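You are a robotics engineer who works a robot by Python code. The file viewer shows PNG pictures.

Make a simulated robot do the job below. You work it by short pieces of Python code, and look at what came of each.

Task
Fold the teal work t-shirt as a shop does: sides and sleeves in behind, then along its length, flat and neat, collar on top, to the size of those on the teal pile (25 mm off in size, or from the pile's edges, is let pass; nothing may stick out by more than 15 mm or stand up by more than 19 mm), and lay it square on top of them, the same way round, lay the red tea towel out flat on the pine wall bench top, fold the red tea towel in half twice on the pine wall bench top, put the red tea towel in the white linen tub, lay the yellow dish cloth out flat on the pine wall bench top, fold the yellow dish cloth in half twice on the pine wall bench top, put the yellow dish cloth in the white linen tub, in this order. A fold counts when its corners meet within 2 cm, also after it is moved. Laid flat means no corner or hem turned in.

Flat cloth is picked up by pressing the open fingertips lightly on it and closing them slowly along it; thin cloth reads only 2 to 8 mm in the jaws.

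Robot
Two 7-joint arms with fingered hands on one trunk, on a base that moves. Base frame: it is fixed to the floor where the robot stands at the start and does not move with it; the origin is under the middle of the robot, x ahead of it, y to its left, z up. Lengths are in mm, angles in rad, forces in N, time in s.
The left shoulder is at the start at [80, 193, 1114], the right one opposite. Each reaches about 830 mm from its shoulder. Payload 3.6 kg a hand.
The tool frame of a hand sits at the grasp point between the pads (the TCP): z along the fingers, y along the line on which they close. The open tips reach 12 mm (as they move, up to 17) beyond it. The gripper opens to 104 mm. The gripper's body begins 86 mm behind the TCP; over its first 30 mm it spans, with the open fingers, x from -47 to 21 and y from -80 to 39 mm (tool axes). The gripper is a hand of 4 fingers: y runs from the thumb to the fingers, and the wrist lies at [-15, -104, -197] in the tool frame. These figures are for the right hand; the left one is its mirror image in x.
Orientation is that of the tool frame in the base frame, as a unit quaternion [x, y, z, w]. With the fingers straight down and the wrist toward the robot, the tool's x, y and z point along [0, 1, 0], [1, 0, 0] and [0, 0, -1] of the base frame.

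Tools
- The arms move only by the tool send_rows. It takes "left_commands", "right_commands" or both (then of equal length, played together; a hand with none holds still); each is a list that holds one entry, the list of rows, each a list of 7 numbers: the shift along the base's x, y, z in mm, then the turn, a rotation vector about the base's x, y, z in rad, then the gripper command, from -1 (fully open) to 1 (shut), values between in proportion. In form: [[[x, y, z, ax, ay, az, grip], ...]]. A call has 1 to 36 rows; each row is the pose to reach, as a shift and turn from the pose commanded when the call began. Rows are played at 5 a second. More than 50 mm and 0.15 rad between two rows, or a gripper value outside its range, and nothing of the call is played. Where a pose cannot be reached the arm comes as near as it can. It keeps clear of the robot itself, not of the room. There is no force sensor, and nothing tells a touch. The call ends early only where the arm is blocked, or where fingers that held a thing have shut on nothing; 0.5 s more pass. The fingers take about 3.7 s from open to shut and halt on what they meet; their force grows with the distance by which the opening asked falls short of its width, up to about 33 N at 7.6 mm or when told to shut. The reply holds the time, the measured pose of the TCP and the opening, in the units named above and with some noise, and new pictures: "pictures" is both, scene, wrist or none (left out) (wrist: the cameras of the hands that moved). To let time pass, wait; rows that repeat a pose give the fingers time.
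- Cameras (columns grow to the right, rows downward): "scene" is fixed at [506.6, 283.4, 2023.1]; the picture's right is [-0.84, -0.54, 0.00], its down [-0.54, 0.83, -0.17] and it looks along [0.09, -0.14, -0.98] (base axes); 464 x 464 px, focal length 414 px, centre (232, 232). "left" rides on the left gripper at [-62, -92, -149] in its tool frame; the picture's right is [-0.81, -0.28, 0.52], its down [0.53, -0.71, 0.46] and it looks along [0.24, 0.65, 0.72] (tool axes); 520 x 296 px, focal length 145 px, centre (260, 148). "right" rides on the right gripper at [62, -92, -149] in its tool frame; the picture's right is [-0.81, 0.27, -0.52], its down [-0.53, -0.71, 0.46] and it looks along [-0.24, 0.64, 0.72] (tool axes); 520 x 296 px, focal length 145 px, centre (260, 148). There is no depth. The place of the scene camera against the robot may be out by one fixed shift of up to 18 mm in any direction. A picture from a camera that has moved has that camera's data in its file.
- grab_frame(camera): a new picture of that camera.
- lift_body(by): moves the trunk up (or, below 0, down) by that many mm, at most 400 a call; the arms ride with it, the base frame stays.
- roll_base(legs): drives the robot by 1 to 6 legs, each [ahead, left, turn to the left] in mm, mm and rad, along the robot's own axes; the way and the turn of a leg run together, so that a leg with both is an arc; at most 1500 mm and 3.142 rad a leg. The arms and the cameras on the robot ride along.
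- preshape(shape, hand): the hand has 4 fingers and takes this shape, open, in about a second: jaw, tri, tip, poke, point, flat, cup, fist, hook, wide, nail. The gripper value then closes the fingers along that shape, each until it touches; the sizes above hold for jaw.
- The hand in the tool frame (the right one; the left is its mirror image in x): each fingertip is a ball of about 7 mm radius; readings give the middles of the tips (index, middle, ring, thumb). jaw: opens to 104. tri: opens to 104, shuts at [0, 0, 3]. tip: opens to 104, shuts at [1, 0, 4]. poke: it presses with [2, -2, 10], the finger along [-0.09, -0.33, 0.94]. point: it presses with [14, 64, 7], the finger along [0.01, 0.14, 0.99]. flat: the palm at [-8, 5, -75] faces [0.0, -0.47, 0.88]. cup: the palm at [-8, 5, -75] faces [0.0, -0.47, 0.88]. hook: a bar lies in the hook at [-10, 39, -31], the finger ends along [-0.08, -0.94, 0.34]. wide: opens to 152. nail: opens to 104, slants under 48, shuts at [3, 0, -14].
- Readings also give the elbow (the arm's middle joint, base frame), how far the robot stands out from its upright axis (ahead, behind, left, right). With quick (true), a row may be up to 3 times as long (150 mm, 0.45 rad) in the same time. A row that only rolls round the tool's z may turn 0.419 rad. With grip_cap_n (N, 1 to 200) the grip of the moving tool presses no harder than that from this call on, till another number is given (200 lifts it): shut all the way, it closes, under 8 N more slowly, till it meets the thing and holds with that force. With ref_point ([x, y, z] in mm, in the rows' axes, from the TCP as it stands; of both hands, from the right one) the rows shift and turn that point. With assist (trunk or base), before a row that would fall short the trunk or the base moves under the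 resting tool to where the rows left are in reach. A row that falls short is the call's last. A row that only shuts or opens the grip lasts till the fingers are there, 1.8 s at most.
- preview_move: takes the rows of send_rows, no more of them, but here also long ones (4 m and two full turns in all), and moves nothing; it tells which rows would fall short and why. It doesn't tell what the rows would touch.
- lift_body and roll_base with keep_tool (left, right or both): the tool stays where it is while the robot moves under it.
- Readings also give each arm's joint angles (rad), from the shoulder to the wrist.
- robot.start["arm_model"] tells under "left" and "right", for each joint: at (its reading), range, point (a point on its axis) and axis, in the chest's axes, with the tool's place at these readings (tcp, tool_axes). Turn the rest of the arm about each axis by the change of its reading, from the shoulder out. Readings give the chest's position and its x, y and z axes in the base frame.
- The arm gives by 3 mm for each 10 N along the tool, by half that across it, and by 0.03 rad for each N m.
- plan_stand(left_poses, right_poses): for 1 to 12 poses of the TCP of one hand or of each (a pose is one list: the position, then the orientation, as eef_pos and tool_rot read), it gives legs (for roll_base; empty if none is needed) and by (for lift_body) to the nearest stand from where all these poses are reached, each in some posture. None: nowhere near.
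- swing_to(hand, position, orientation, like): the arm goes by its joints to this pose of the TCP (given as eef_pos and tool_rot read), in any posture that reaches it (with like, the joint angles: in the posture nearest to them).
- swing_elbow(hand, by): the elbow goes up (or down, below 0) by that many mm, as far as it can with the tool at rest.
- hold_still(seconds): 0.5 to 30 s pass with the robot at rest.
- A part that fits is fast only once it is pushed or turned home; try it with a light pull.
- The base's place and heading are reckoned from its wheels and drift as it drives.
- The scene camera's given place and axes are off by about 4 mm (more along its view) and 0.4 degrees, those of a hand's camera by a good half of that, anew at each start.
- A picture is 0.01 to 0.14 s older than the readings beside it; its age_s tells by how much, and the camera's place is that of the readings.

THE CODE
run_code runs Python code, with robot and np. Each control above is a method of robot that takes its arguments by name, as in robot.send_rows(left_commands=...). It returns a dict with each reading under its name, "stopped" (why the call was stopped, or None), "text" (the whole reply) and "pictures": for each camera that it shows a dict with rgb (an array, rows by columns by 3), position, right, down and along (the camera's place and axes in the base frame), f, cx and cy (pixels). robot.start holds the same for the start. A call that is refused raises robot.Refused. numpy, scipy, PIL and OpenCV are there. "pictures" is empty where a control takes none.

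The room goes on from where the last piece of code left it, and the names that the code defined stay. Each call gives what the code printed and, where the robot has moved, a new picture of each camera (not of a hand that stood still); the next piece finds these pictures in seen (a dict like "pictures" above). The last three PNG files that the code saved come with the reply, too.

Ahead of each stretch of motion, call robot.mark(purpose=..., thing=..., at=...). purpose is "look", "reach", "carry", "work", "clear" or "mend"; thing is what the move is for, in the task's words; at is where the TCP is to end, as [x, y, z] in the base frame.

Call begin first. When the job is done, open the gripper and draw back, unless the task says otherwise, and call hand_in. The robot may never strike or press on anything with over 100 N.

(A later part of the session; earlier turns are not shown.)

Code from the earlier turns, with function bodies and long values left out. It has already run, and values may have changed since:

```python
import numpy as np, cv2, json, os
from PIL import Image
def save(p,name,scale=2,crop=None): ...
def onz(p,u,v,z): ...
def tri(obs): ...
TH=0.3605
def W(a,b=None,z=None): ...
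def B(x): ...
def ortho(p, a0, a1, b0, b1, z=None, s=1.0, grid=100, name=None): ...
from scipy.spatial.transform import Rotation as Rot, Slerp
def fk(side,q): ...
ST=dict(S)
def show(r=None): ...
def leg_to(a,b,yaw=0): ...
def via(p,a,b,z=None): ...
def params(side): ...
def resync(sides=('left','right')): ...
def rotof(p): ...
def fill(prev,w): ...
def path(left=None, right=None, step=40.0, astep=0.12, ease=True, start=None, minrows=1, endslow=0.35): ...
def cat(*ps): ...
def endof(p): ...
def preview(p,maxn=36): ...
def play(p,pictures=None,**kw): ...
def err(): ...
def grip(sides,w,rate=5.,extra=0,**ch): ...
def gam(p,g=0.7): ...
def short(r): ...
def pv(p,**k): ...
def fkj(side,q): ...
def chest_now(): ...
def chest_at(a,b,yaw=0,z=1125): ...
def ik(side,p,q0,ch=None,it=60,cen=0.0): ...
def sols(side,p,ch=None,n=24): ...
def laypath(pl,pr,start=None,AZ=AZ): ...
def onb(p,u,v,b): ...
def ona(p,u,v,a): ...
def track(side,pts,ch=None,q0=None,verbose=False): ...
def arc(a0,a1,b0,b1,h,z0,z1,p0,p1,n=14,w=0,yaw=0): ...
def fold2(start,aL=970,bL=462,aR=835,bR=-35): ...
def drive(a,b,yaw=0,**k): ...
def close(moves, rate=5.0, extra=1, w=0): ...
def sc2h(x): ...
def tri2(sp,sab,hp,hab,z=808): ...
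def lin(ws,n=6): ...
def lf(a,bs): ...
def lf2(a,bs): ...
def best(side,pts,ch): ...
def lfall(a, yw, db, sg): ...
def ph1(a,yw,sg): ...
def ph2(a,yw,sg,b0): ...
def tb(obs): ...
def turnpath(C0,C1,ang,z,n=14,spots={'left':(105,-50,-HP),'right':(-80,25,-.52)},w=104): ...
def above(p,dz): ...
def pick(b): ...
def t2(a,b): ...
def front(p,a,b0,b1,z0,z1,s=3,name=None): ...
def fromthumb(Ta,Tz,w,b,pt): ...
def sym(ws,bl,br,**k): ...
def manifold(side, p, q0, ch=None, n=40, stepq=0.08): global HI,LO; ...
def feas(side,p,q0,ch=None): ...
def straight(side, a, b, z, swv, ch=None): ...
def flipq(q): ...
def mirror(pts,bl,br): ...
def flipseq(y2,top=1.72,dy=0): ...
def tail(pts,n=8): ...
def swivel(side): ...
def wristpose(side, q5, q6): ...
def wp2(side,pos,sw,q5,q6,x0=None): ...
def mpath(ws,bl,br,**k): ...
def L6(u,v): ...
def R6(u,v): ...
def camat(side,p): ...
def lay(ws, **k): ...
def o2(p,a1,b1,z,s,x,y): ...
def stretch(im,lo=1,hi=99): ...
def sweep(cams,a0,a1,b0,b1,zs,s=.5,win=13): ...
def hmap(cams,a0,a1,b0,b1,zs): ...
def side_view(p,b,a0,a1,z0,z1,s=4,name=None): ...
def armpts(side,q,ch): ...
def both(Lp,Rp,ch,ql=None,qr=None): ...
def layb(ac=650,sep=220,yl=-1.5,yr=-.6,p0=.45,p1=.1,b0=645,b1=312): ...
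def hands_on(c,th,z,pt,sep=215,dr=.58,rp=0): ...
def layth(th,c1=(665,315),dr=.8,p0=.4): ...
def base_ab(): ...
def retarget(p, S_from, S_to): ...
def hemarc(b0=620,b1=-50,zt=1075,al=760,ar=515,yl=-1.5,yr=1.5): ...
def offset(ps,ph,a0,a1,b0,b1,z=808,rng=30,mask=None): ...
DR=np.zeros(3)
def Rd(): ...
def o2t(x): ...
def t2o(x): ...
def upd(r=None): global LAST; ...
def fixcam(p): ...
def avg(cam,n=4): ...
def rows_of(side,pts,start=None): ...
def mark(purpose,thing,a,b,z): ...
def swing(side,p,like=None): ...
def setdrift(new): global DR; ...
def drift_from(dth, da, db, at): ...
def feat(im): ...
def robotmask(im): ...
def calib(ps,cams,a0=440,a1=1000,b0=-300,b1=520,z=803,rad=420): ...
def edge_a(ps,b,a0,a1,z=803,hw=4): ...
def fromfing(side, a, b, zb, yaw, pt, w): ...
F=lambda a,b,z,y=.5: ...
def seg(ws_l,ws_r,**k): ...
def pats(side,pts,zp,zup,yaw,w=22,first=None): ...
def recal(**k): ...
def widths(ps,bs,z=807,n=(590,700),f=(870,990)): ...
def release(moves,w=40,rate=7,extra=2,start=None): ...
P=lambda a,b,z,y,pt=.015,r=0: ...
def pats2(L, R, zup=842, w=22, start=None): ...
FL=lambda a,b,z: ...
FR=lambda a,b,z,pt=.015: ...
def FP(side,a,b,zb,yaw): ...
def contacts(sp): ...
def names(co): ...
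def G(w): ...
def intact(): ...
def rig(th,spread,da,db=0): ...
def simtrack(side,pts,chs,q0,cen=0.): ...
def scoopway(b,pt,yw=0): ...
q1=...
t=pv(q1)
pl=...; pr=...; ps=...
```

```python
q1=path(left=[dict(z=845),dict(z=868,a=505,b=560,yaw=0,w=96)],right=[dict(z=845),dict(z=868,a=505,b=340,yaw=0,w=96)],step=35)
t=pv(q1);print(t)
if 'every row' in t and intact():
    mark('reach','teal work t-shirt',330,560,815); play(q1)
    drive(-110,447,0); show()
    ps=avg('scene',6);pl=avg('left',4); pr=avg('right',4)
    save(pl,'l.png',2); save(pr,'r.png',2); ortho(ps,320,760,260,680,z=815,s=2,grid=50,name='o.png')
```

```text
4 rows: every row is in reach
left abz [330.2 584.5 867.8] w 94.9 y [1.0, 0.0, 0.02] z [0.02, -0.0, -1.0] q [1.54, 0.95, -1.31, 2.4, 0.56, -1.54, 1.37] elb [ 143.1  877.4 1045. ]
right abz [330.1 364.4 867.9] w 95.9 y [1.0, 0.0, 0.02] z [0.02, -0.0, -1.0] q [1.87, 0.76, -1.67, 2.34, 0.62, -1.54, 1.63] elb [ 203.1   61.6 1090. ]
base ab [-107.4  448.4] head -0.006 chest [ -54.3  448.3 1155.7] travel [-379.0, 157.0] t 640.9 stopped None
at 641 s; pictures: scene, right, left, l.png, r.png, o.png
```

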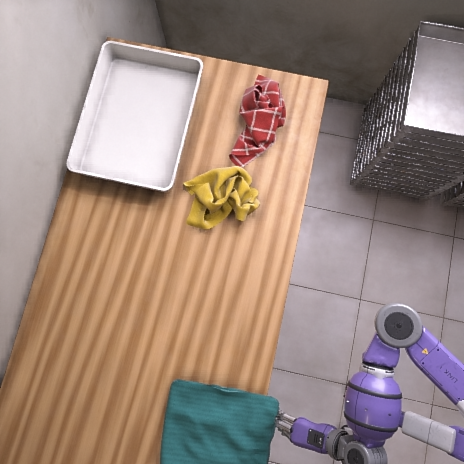

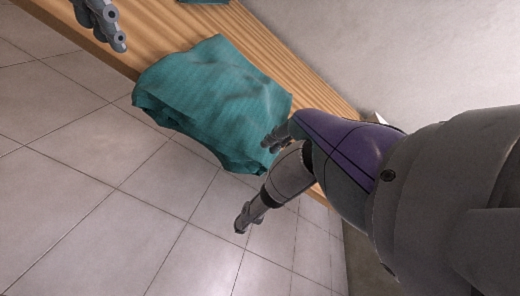

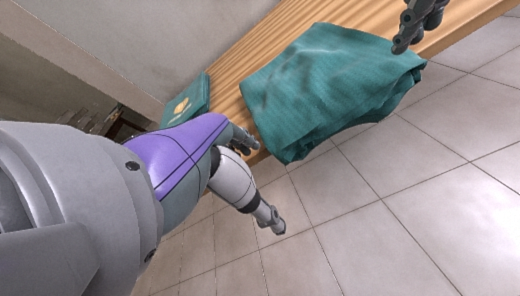

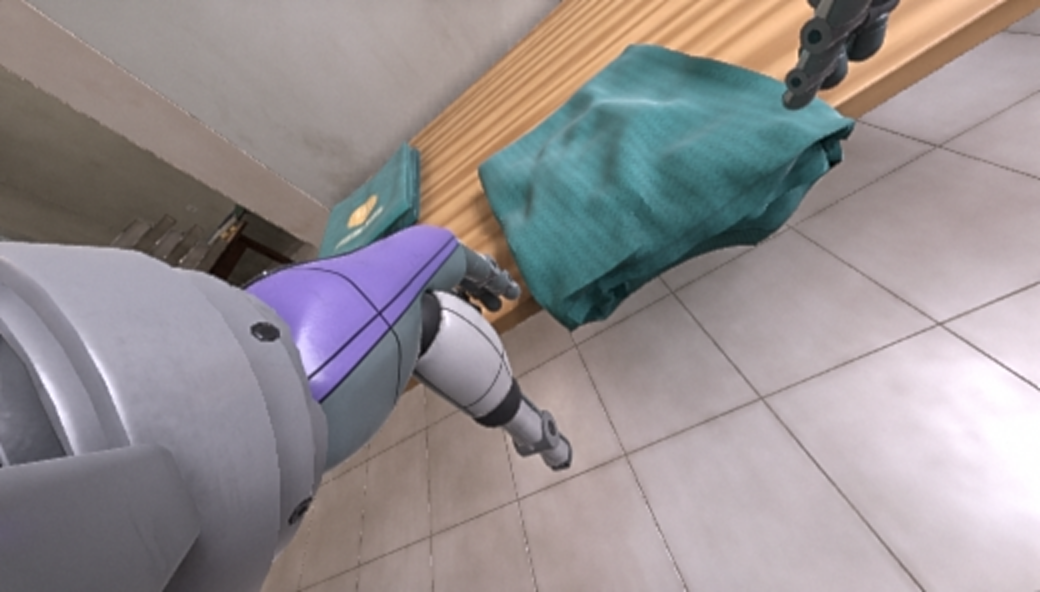

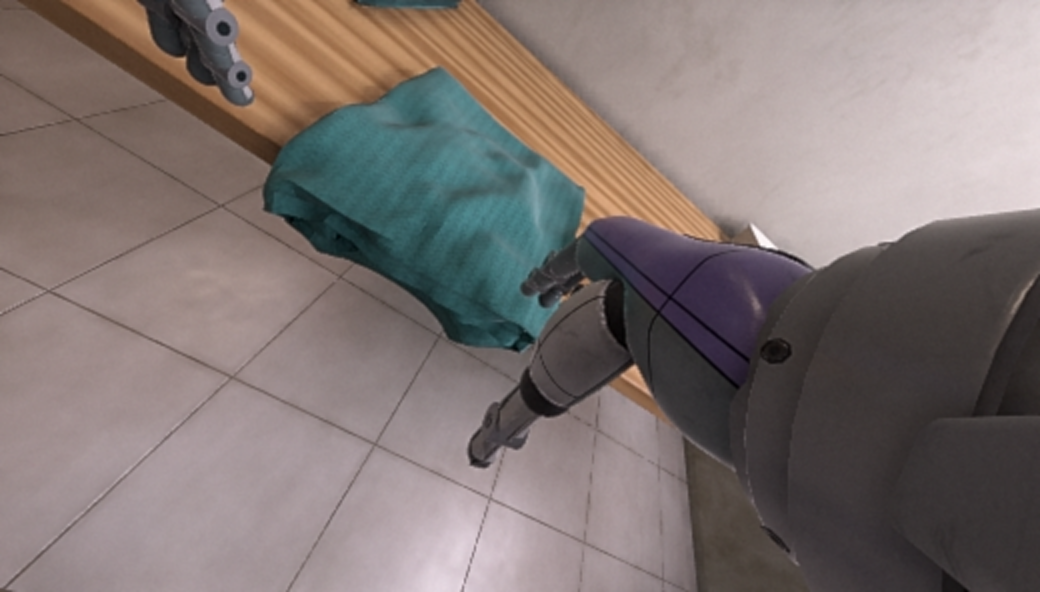

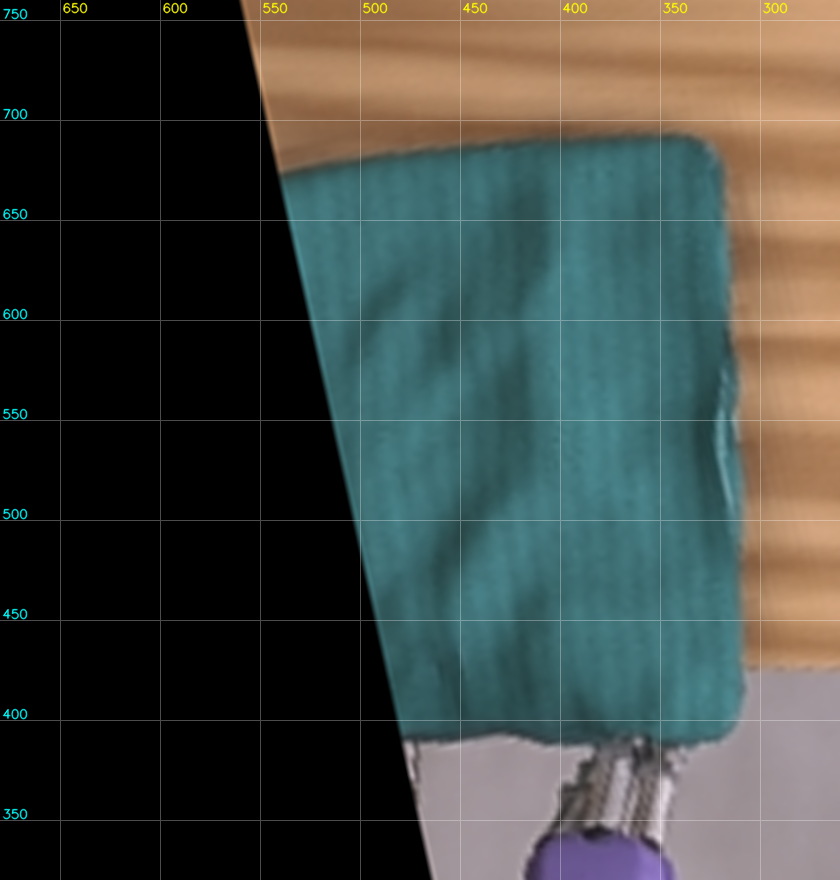

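```python
ps,pl,pr=recal(); resync(); show()
q1=path(left=[(322,570,835,0,.35,0,100),(320,558,810,0,.9,0,104),(322,556,805,0,1.5,0,104)],right=[(322,352,835,0,.35,0,100),(320,342,810,0,.9,0,104),(322,340,805,0,1.5,0,104)],astep=.14)
print(pv(q1))
```

```text
drift [ -0.   31.5 -16.2] fit 0.495
left abz [281.2 585.  867.8] w 94.9 y [1.0, 0.04, 0.02] z [0.02, 0.0, -1.0] q [1.54, 0.95, -1.31, 2.4, 0.56, -1.54, 1.37] elb [  83.6  870.9 1045. ]
right abz [289.  365.  867.9] w 95.9 y [1.0, 0.04, 0.02] z [0.02, 0.0, -1.0] q [1.87, 0.76, -1.67, 2.34, 0.62, -1.54, 1.63] elb [ 173.2   57.8 1090. ]
base ab [-151.2  433. ] head 0.03 chest [ -98.1  434.9 1155.7] travel [-379.0, 157.0] t 640.9 stopped None
13 rows: every row is in reach
at 641 s; pictures: scene
```

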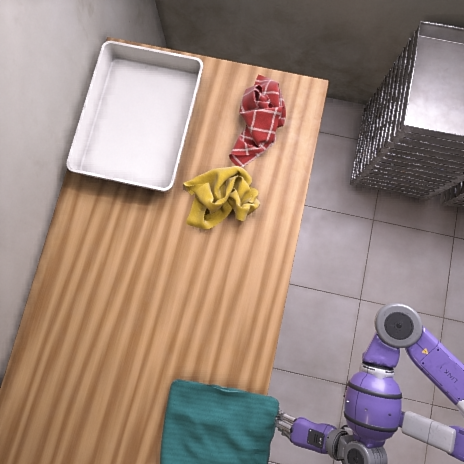

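```python
def setbase(a,b,h):
    x_,y_,h_=ST['robot x, y, heading'];Xo=t2o(np.array([x_,y_,0.]));th=DR[0]+(h_-TH)-h
    setdrift(np.r_[th,(Xo-Rot.from_euler('z',th).apply(W(a,b,0)))[:2]]);resync()
setbase(-107.4,448.4,-.006);show()
ps=avg('scene',6);pl=avg('left',4); pr=avg('right',4)
Image.fromarray(np.vstack([ortho(c,330,730,150,750,z=801,s=1.3,grid=50) for c in (ps,pl,pr)])).save('o.png')
```

```text
left abz [330.2 584.6 867.8] w 94.9 y [1.0, 0.0, 0.02] z [0.02, -0.0, -1.0] q [1.54, 0.95, -1.31, 2.4, 0.56, -1.54, 1.37] elb [ 143.1  877.5 1045. ]
right abz [330.1 364.5 867.9] w 95.9 y [1.0, 0.0, 0.02] z [0.02, -0.0, -1.0] q [1.87, 0.76, -1.67, 2.34, 0.62, -1.54, 1.63] elb [ 203.3   61.7 1090. ]
base ab [-107.4  448.4] head -0.006 chest [ -54.2  448.3 1155.7] travel [-379.0, 157.0] t 640.9 stopped None
at 641 s; pictures: o.png
```

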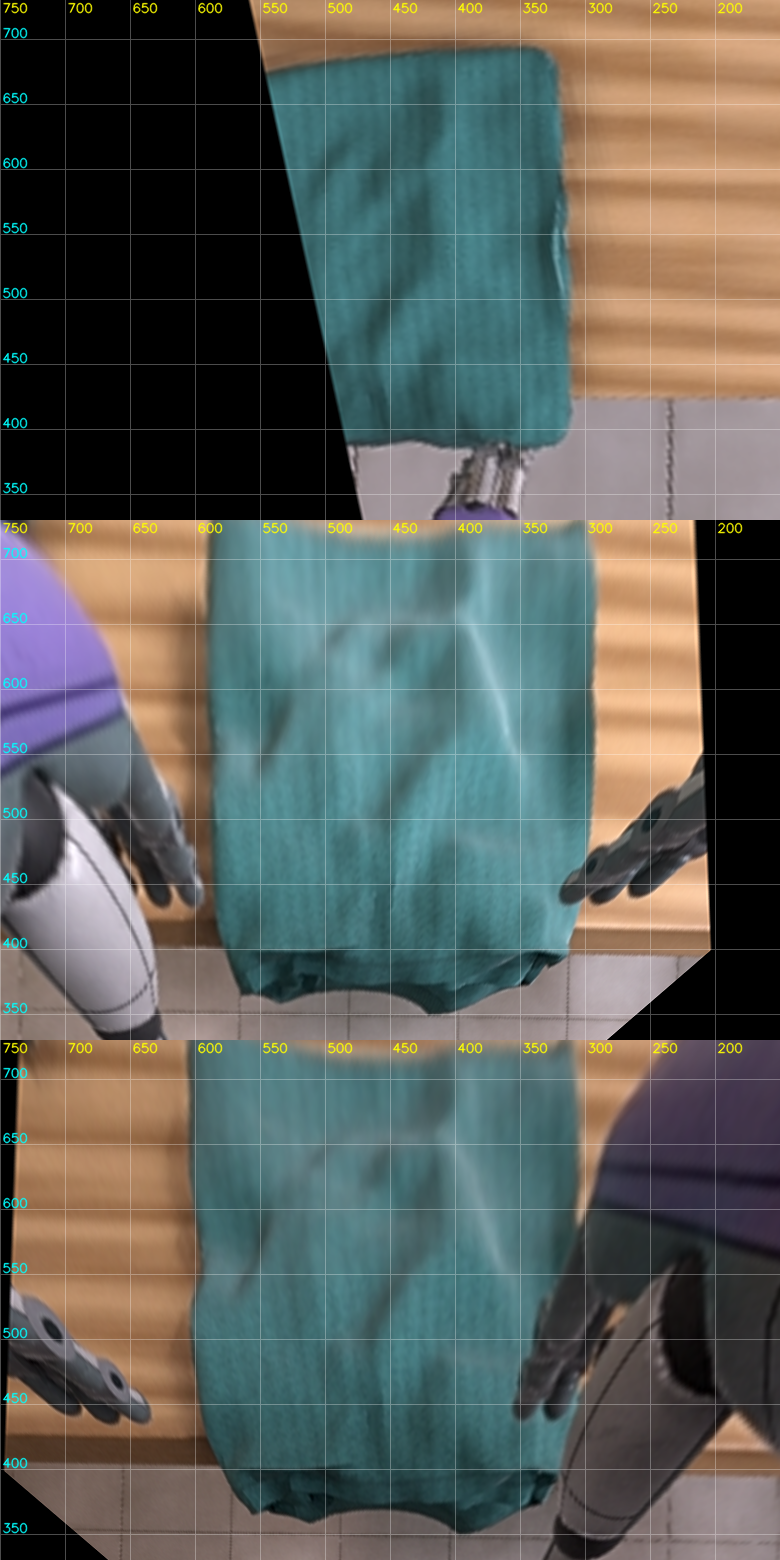

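```python
setdrift(drift_from(-.02,-4.5,2,(424,450)));resync()
q1=path(left=[(322,570,835,0,.35,0,100),(320,558,810,0,.9,0,104),(322,555,805,0,1.5,0,104)],right=[(322,352,835,0,.35,0,100),(320,342,810,0,.9,0,104),(322,338,805,0,1.5,0,104)],astep=.14)
t=pv(q1);print(t)
if 'every row' in t and intact():
    play(q1);show()
    pl=avg('left',4); pr=avg('right',4)
    save(gam(pl,.7),'l.png',2.5); save(gam(pr,.7),'r.png',2.5)
    Image.fromarray(np.vstack([front(gam(c,.7),400,250,650,700,870) for c in (pl,pr)])).save('o.png')
```

```text
13 rows: every row is in reach
left abz [322.3 554.6 804.7] w 101.4 y [0.07, 0.0, 1.0] z [1.0, -0.0, -0.07] q [0.94, 0.62, -1.69, 1.59, -1.71, -1.76, 2.16] elb [ 70.4 788.3 898. ]
right abz [321.5 338.4 805.3] w 98.8 y [0.08, -0.0, 1.0] z [1.0, -0.0, -0.08] q [1.0, 0.58, -1.79, 1.6, -1.64, -1.85, 2.1] elb [ 96.4 100.1 898. ]
base ab [-103.2  435.9] head 0.014 chest [ -49.6  436.7 1156. ] travel [-379.0, 157.0] t 644.0 stopped None
at 644 s; pictures: scene, right, left, l.png, r.png, o.png
```

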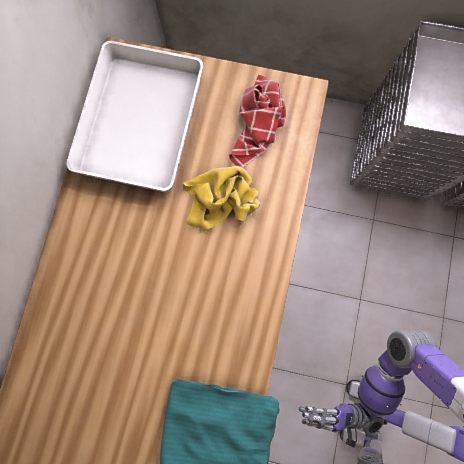

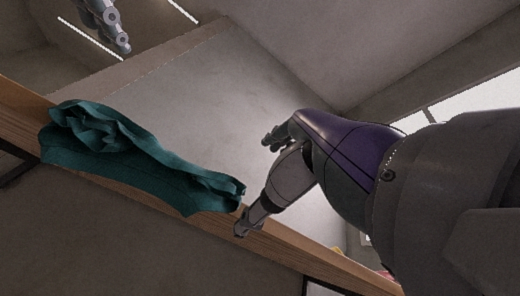

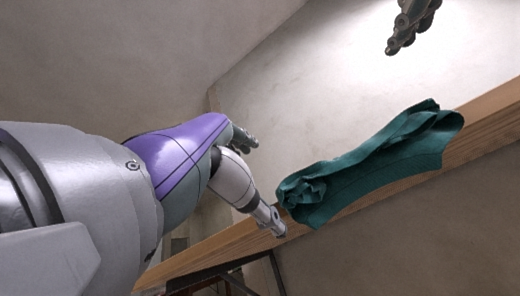

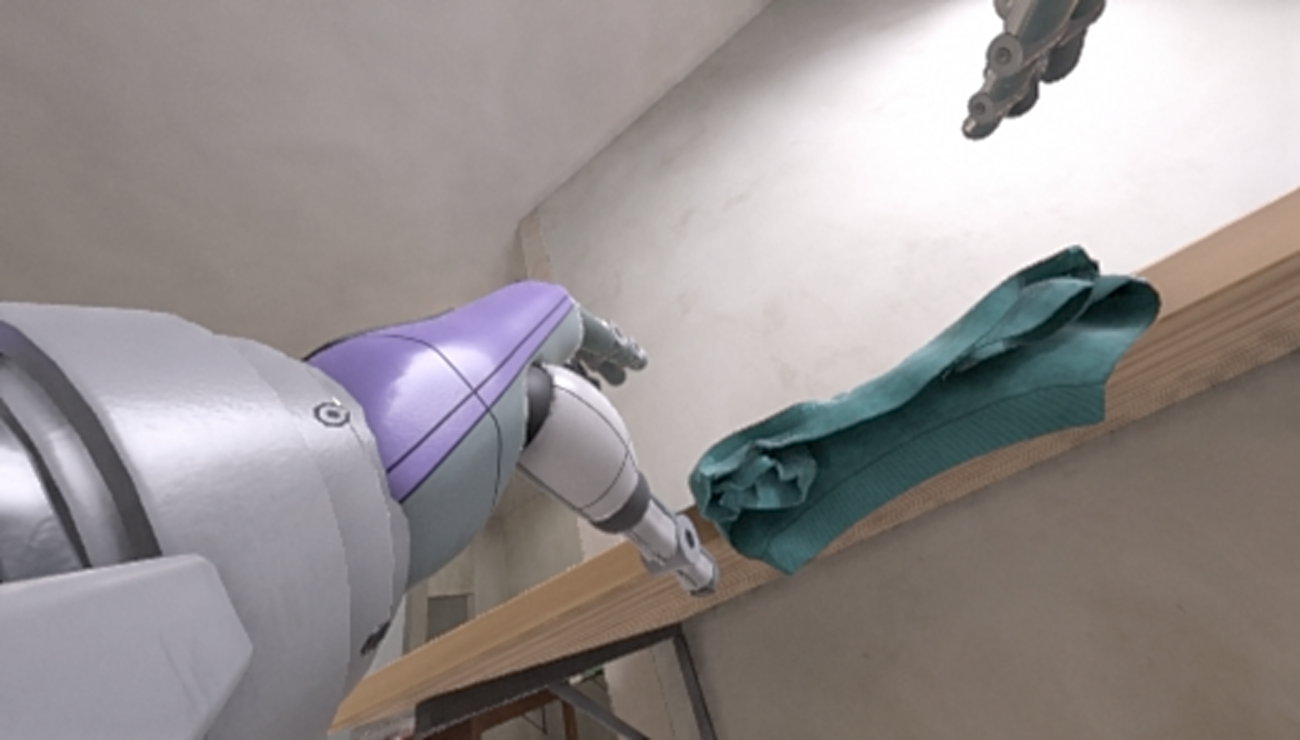

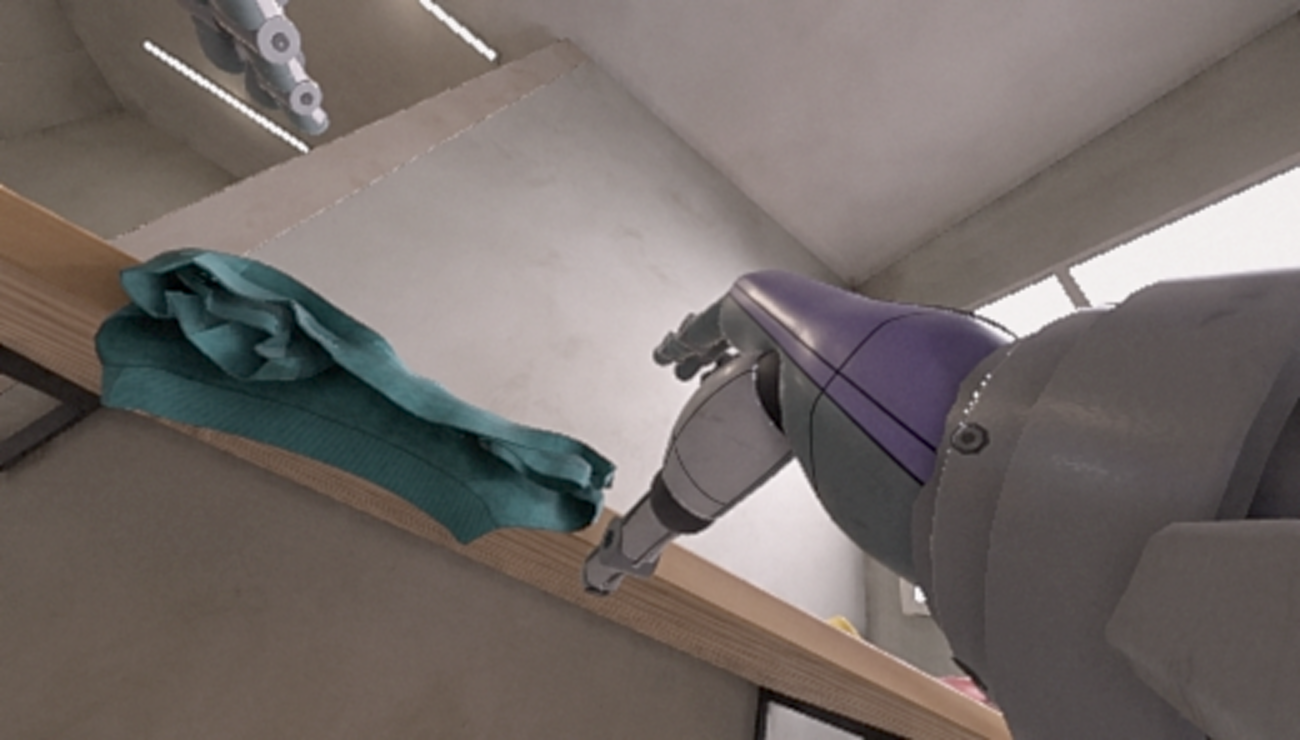

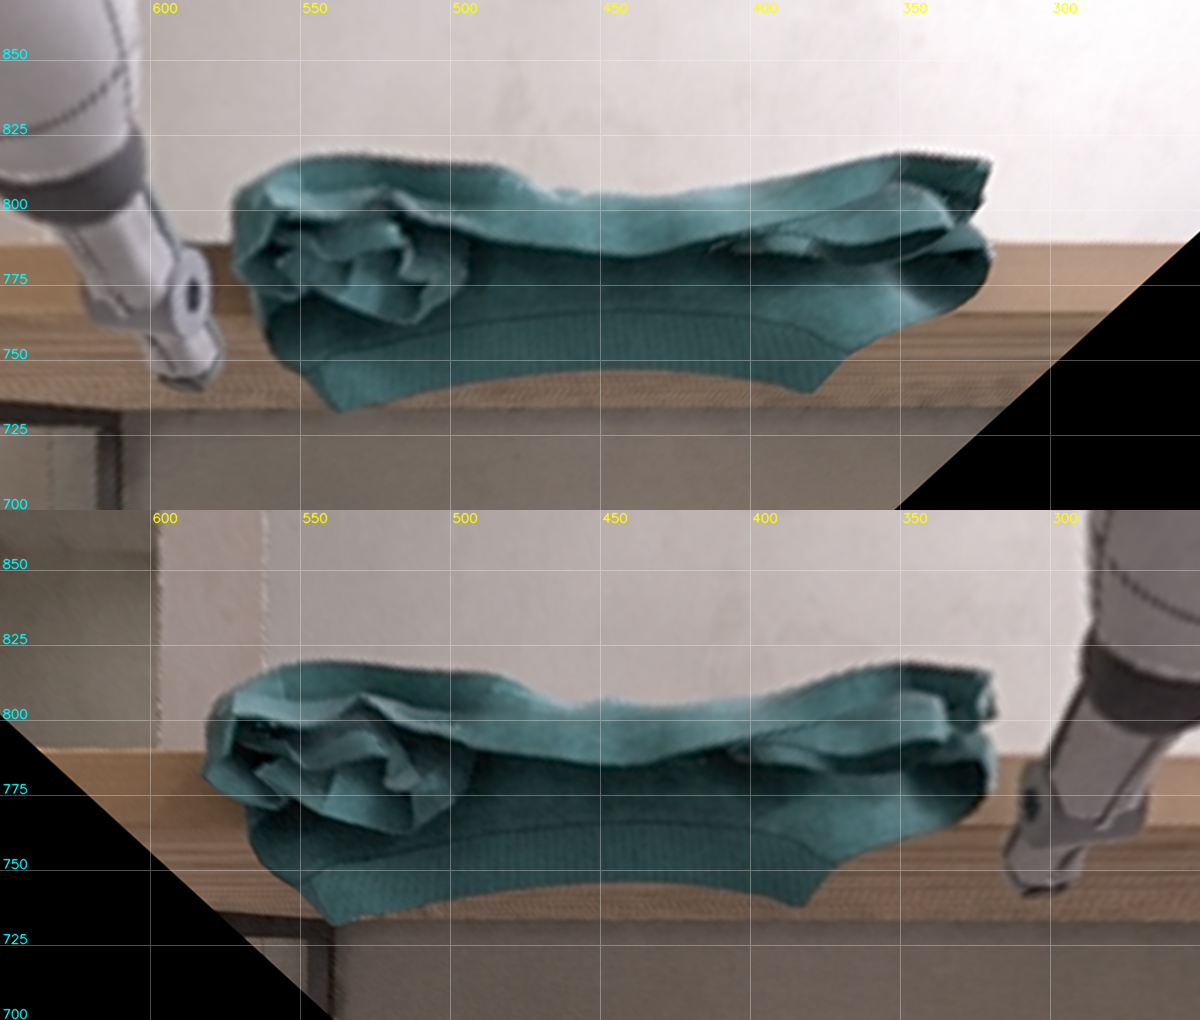

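```python
pl=avg('left',12); pr=avg('right',12)
Image.fromarray(np.vstack([front(gam(c,.6),390,440,610,730,830,s=6) for c in (pl,pr)])).save('o.png')
def tt(ul,vl,ur,vr,sc=2.5):
    o=tri([(pl,ul/sc,vl/sc),(pr,ur/sc,vr/sc)]);return o
for nm,a_ in dict(ltip=(792,573,103,404),rtip=(1105,421,465,542),lseam=(762,557,110,368),rseam=(1103,385,497,527),rsh=(1160,300,601,505),rhem=(1078,245,614,467),lcorner=(690,483,121,272),loop=(800,505,290,378)).items(): print(nm,tt(*a_))
```

```text
ltip (array([179.5, 639.6, 732.1]), [0.7, 0.7])
rtip (array([230.6, 496.9, 738.1]), [0.2, 0.2])
lseam (array([177.5, 651.3, 744.6]), [0.7, 0.7])
rseam (array([233. , 486.7, 750.3]), [0.0, 0.0])
rsh (array([259.5, 442. , 780.3]), [7.3, 7.3])
rhem (array([256. , 441.7, 813.4]), [0.4, 0.4])
lcorner (array([140.6, 645.9, 779.9]), [8.7, 8.7])
loop (array([228.3, 639. , 774.2]), [6.4, 6.4])
at 644 s; pictures: o.png
```

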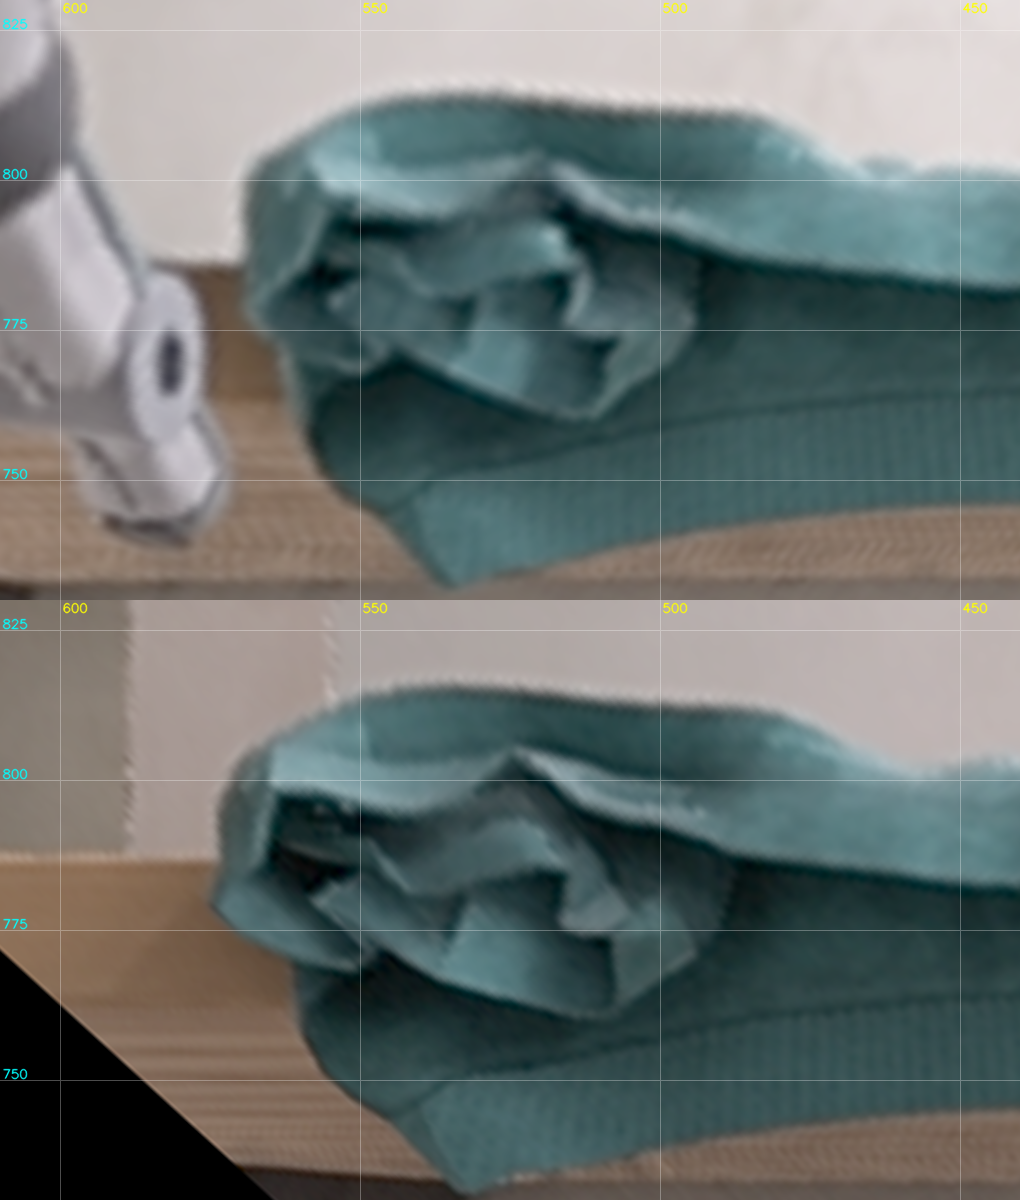

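```python
for c,pts in((pl,[(1142,272),(1298,188),(620,546),(400,660)]),(pr,[(2,188),(110,244),(680,550),(990,708)])):
    print([B(onz(c,u/2.5,v/2.5,801)).round().tolist() for u,v in pts])
def ttb(*a_):
    x_,e=tt(*a_);return B(x_).round().tolist(),e
for nm,a_ in dict(ltip=(792,573,103,404),rtip=(1105,421,465,542),rhem=(1078,245,614,467),hemmid=(948,375,487,440),lhem=(775,447,243,290)).items(): print(nm,ttb(*a_))
bl,br=553,343
wl=[(370,722,104,1.65),(424,718,104,1.7),(421,742,84,1.7),(409,768,58,1.68),(408,786,40,1.63),(411,795,28,1.58)]
wr=[(370,738,104,1.65),(418,740,96,1.7),(415,752,80,1.7),(409,770,58,1.68),(408,786,40,1.63),(411,795,28,1.58)]
q1=path(left=[fromthumb(a,z,w,bl,pt) for a,z,w,pt in wl[:2]],right=[fromthumb(a,z,w,br,pt) for a,z,w,pt in wr[:2]],step=22)
q2=path(left=[fromthumb(a,z,w,bl,pt) for a,z,w,pt in wl[2:]],right=[fromthumb(a,z,w,br,pt) for a,z,w,pt in wr[2:]],start=endof(q1),step=6,minrows=16,ease=False)
print(pv(cat(q1,q2)));print(q2['left'][:,[0,2,6]].T.round())
```

```text
[[446.0, 282.0, 801.0], [442.0, 212.0, 801.0], [450.0, 667.0, 801.0], [448.0, 954.0, 801.0]]
[[441.0, 677.0, 801.0], [440.0, 629.0, 801.0], [458.0, 217.0, 801.0], [447.0, -225.0, 801.0]]
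ltip ([394.0, 535.0, 732.0], [0.7, 0.7])
rtip ([391.0, 384.0, 738.0], [0.2, 0.2])
rhem ([395.0, 323.0, 813.0], [0.4, 0.4])
hemmid ([419.0, 403.0, 794.0], [1.8, 1.8])
lhem ([334.0, 505.0, 778.0], [1.4, 1.4])
23 rows: every row is in reach
[[414. 414. 414. 413. 413. 411. 409. 407. 405. 404. 403. 403. 404. 404. 406. 409.]
 [779. 782. 785. 788. 790. 793. 795. 797. 799. 801. 804. 807. 810. 813. 815. 816.]
 [100.  97.  93.  88.  84.  79.  75.  71.  67.  62.  57.  52.  47.  40.  34.  28.]]
at 644 s; pictures: scene
```

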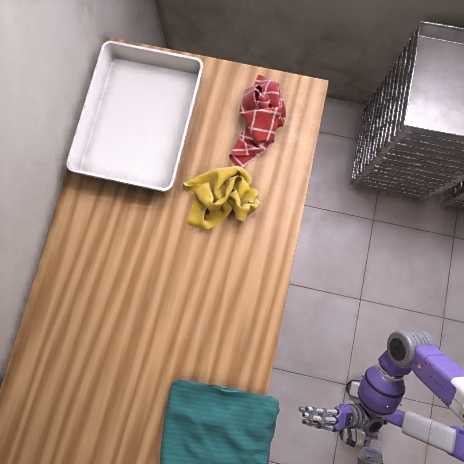

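```python
mark('reach','teal work t-shirt',414,bl,779)
play(q1);show()
pl=avg('left',4); pr=avg('right',4)
save(gam(pl,.7),'l.png',2.5); save(gam(pr,.7),'r.png',2.5)
```

```text
left abz [414.5 552.7 776.4] w 101.4 y [-0.13, -0.0, 0.99] z [0.99, 0.0, 0.13] q [0.98, 0.3, -1.49, 0.87, -1.8, -1.77, 2.57] elb [102.  696.2 872. ]
right abz [409.  342.9 794.3] w 96.5 y [-0.13, -0.0, 0.99] z [0.99, 0.0, 0.13] q [0.99, 0.35, -1.52, 1.03, -1.78, -1.78, 2.44] elb [110.5 166.9 876. ]
base ab [-103.1  435.9] head 0.014 chest [ -49.4  436.9 1155.8] travel [-379.0, 157.0] t 645.8 stopped None
at 646 s; pictures: scene, right, left, l.png, r.png
```

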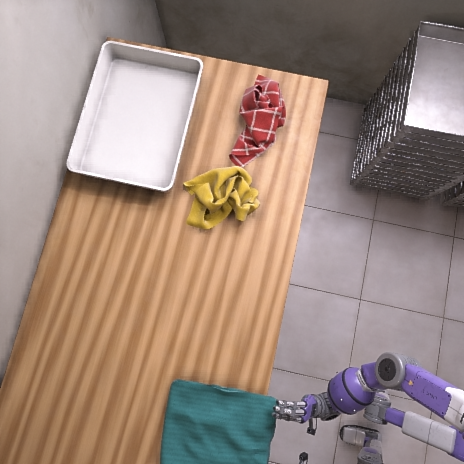

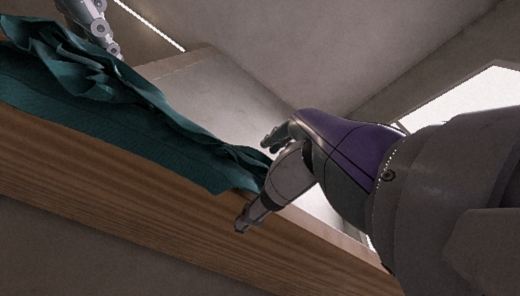

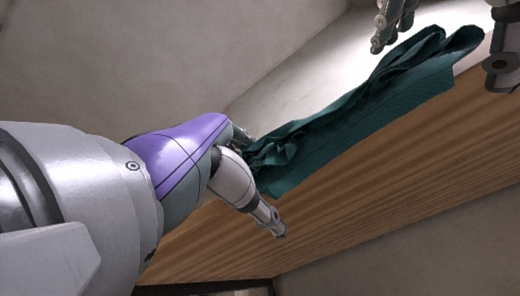

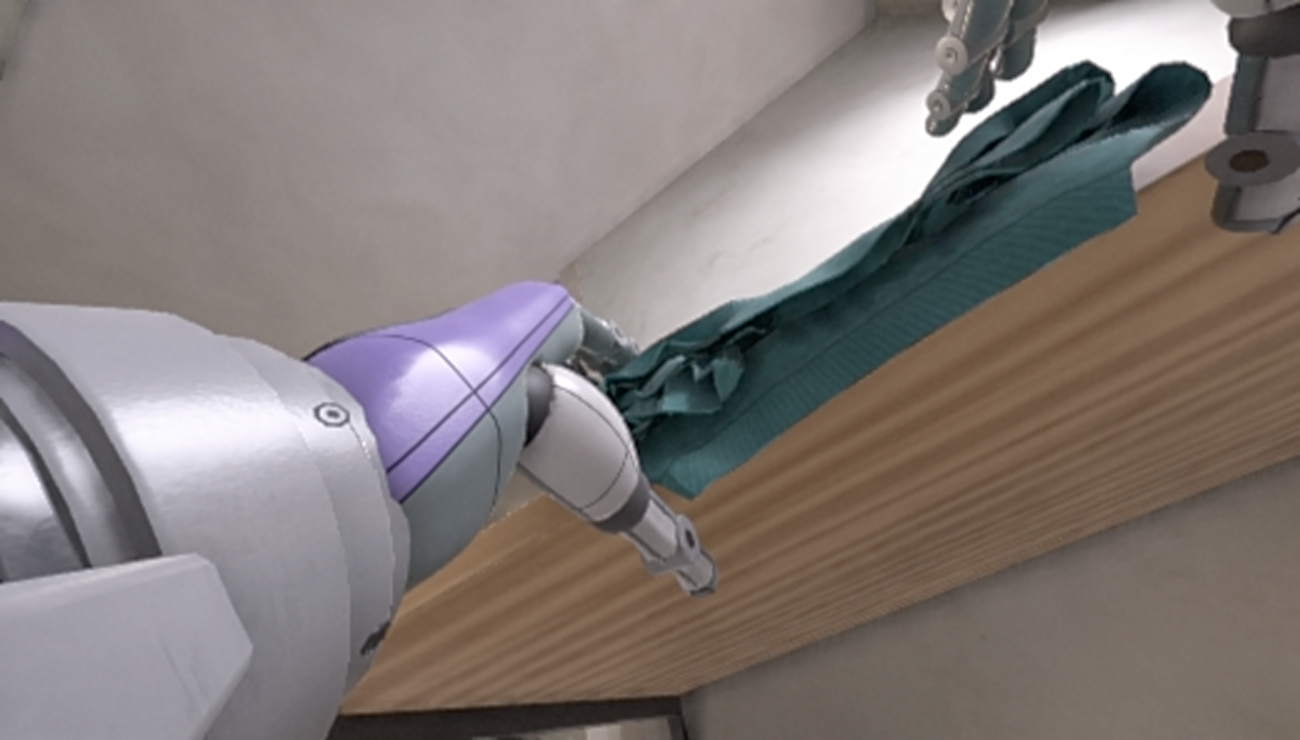

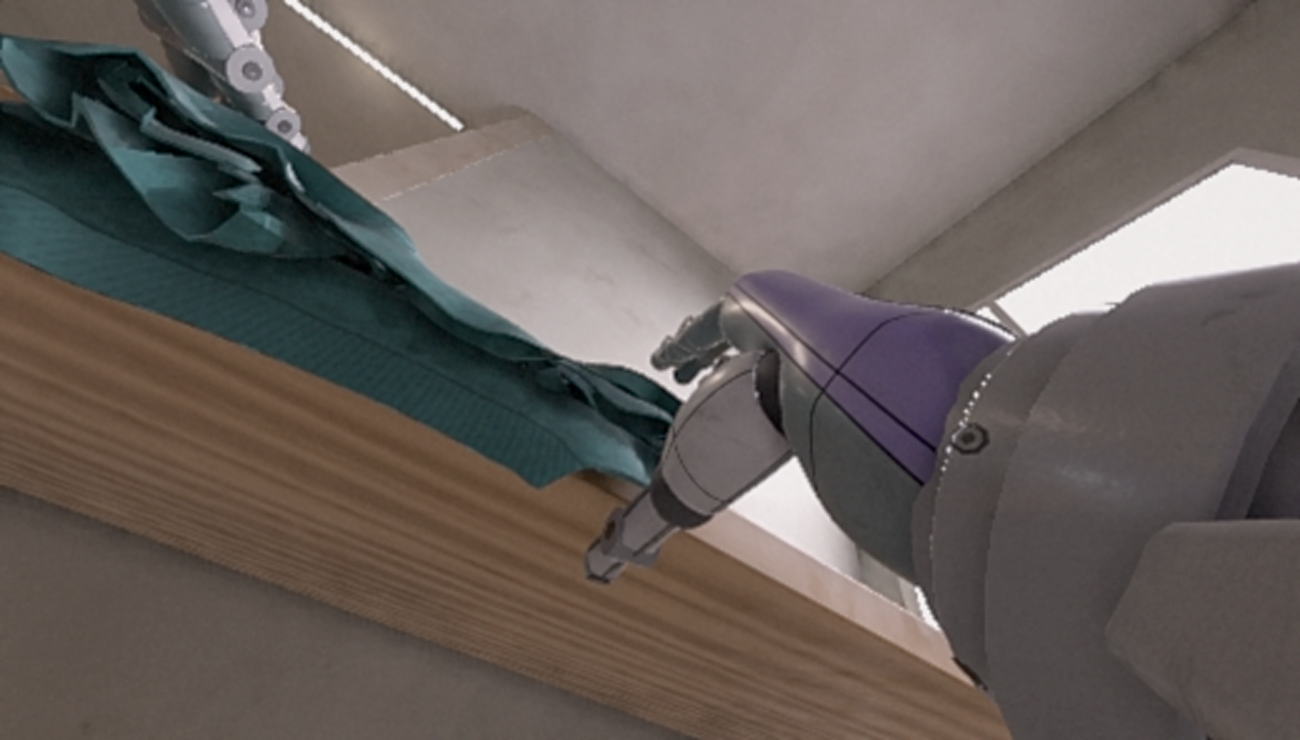

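```python
mark('work','teal work t-shirt',410,bl,815)
play(q2);show();err()
pl=avg('left',4); pr=avg('right',4)
save(gam(pl,.7),'l.png',2.5); save(gam(pr,.7),'r.png',2.5)
ps=avg('scene',6);ortho(gam(ps),330,750,250,600,z=812,s=2.5,grid=50,name='o.png')
```

```text
left abz [409.1 553.1 816.1] w 31.5 y [-0.01, -0.0, 1.0] z [1.0, -0.0, 0.01] q [0.98, 0.51, -1.48, 1.35, -1.74, -1.6, 2.32] elb [ 92.1 759.8 891. ]
right abz [409.  343.2 815.8] w 29.4 y [-0.01, -0.0, 1.0] z [1.0, -0.0, 0.01] q [0.99, 0.48, -1.51, 1.35, -1.71, -1.64, 2.27] elb [106.8 127.2 889. ]
base ab [-103.2  435.9] head 0.014 chest [ -49.4  436.9 1155.8] travel [-379.0, 157.0] t 649.5 stopped None
left cmd [408.8 553.  816. ] [0.0, 1.58, 0.0] err [0.3 0.1 0.1] [-3.094, -0.019, 3.09] w 31.5 tips [[-5.9, 21.4, 3.9], [11.4, 21.6, 4.4], [27.6, 21.5, 0.0], [-0.5, -24.6, 4.3]]
right cmd [408.8 343.  816. ] [0.0, 1.58, 0.0] err [ 0.2  0.2 -0.2] [-3.045, -0.017, 3.043] w 29.4 tips [[6.0, 17.3, 3.1], [-10.7, 22.4, 3.4], [-27.1, 17.6, -0.2], [-0.4, -18.3, 2.0]]
at 651 s; pictures: scene, right, left, l.png, r.png, o.png
```

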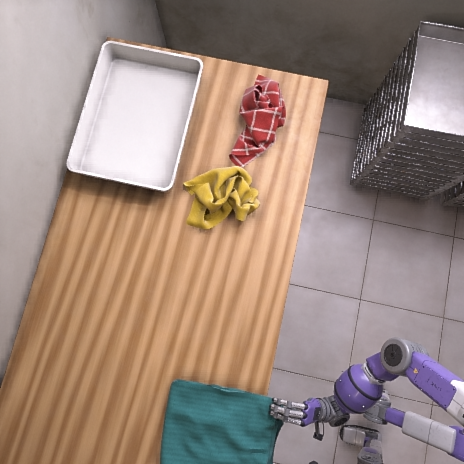

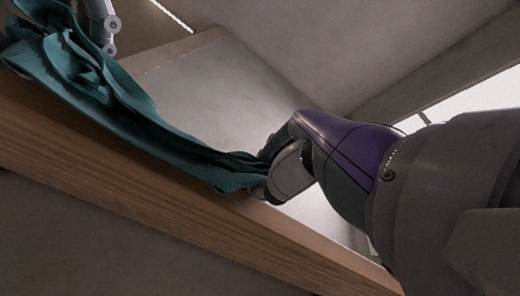

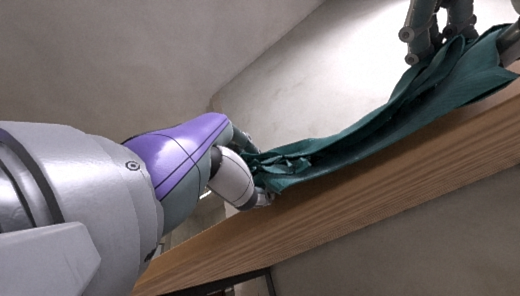

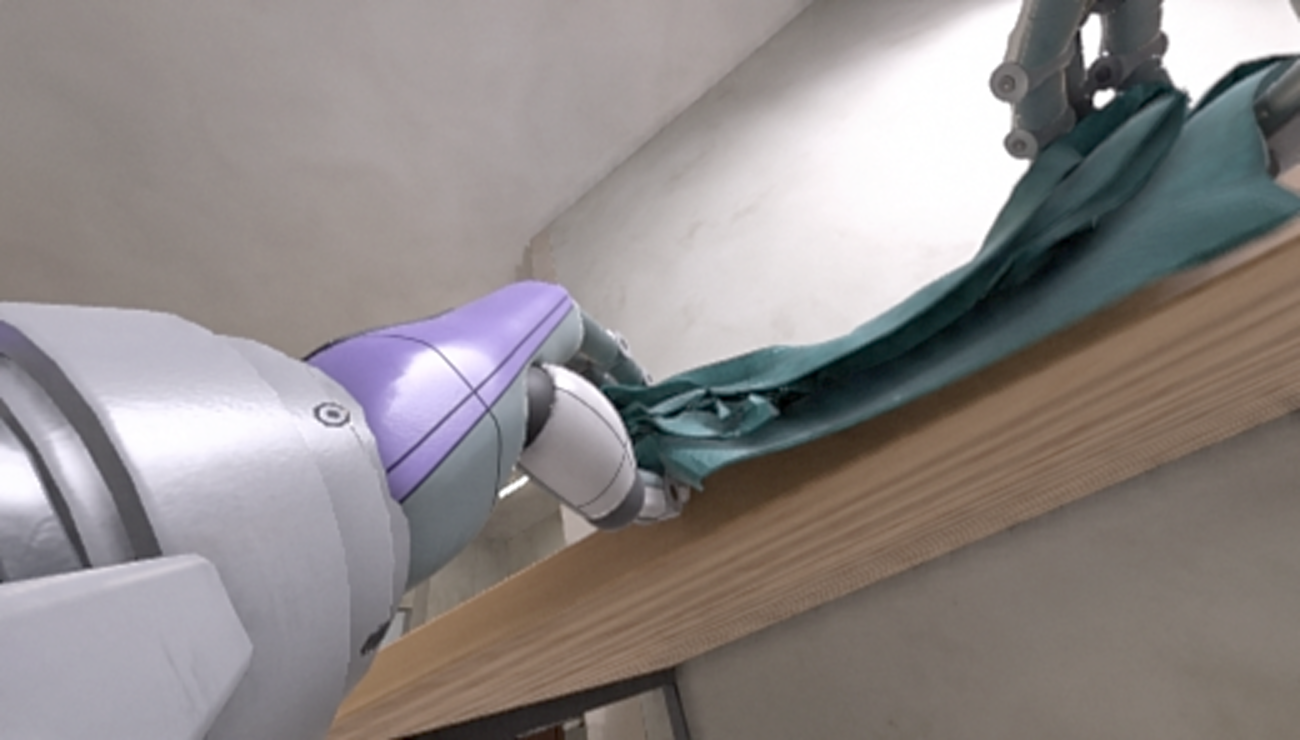

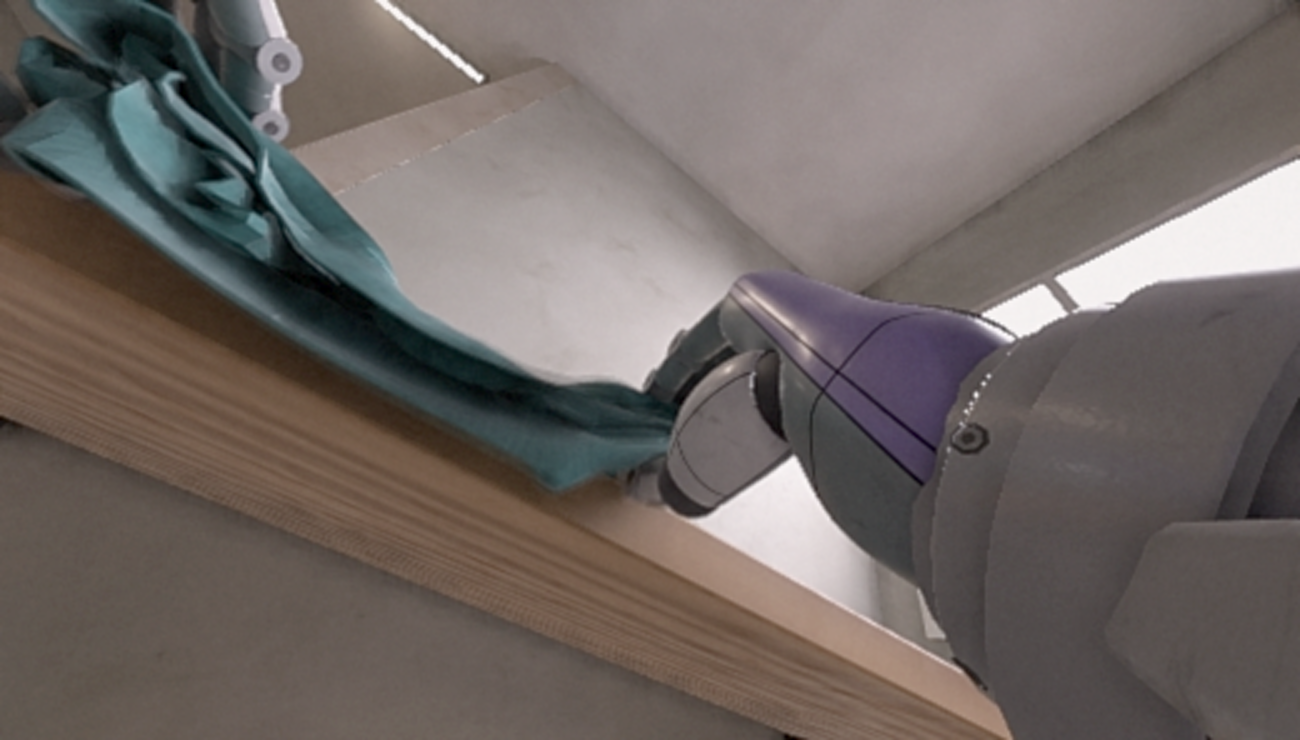

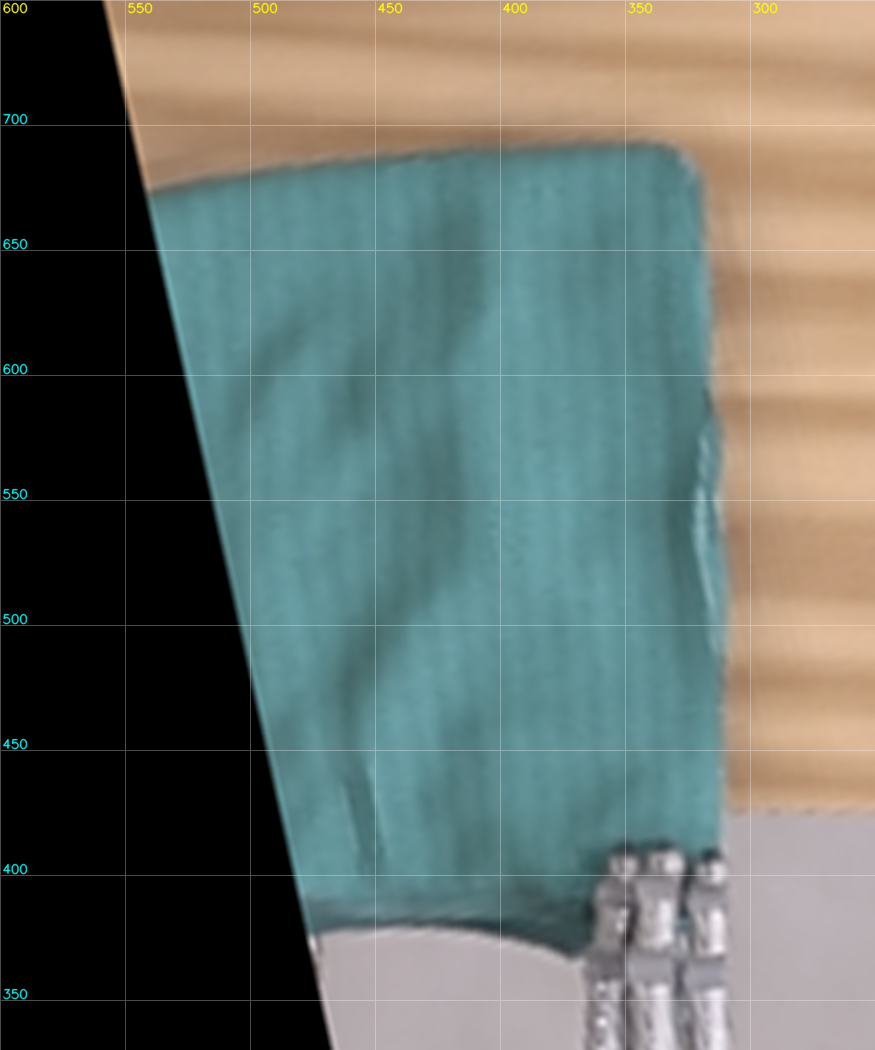

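```python
q1=path(left=[dict(a=415,z=823,pitch=1.55),dict(a=421,z=824,pitch=1.55)],right=[dict(a=415,z=823,pitch=1.55),dict(a=421,z=824,pitch=1.55)],step=6)
play(q1)
play(close({'left':dict(z=818),'right':dict(z=818)},extra=2),grip_cap_n=22);err()
mark('carry','teal work t-shirt',440,bl,930)
ws=[(421,850,1.5),(440,930,1.25)]
q2=sym(ws,bl+2,br-2,step=25)
t=pv(q2);print(t)
if 'every row' in t:
    play(q2);show()
    pl=avg('left',4); pr=avg('right',4)
    save(gam(pl,.7),'l.png',2.5); save(gam(pr,.7),'r.png',2.5)
```

```text
left cmd [421. 553. 818.] [0.0, 1.55, 0.0] err [-0.   0.1  0.1] [-0.147, 0.001, 0.148] w 7.3 tips [[-7.1, 11.9, 3.6], [10.5, 9.9, 4.0], [27.5, 5.8, 0.0], [-1.1, -7.0, 1.3]]
right cmd [421. 343. 818.] [0.0, 1.55, 0.0] err [ 0.7  0.4 -0.8] [0.05, 0.0, -0.05] w 7.0 tips [[2.1, 9.1, 4.8], [-10.8, 9.3, 2.3], [-27.4, 5.8, 0.2], [-1.3, -8.5, 0.1]]
7 rows: every row is in reach
left abz [439.7 554.9 929.9] w 5.7 y [0.31, -0.0, 0.95] z [0.95, 0.0, -0.31] q [1.1, 0.77, -1.33, 2.04, -1.21, -1.27, 1.8] elb [101.6 829.  946. ]
right abz [440.6 341.2 929.3] w 3.4 y [0.31, 0.0, 0.95] z [0.95, 0.0, -0.31] q [1.12, 0.74, -1.35, 2.04, -1.2, -1.33, 1.76] elb [120.3  58.3 942. ]
base ab [-103.2  435.9] head 0.014 chest [ -49.4  436.9 1155.9] travel [-379.0, 157.0] t 657.1 stopped None
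at 657 s; pictures: scene, right, left, l.png, r.png
```

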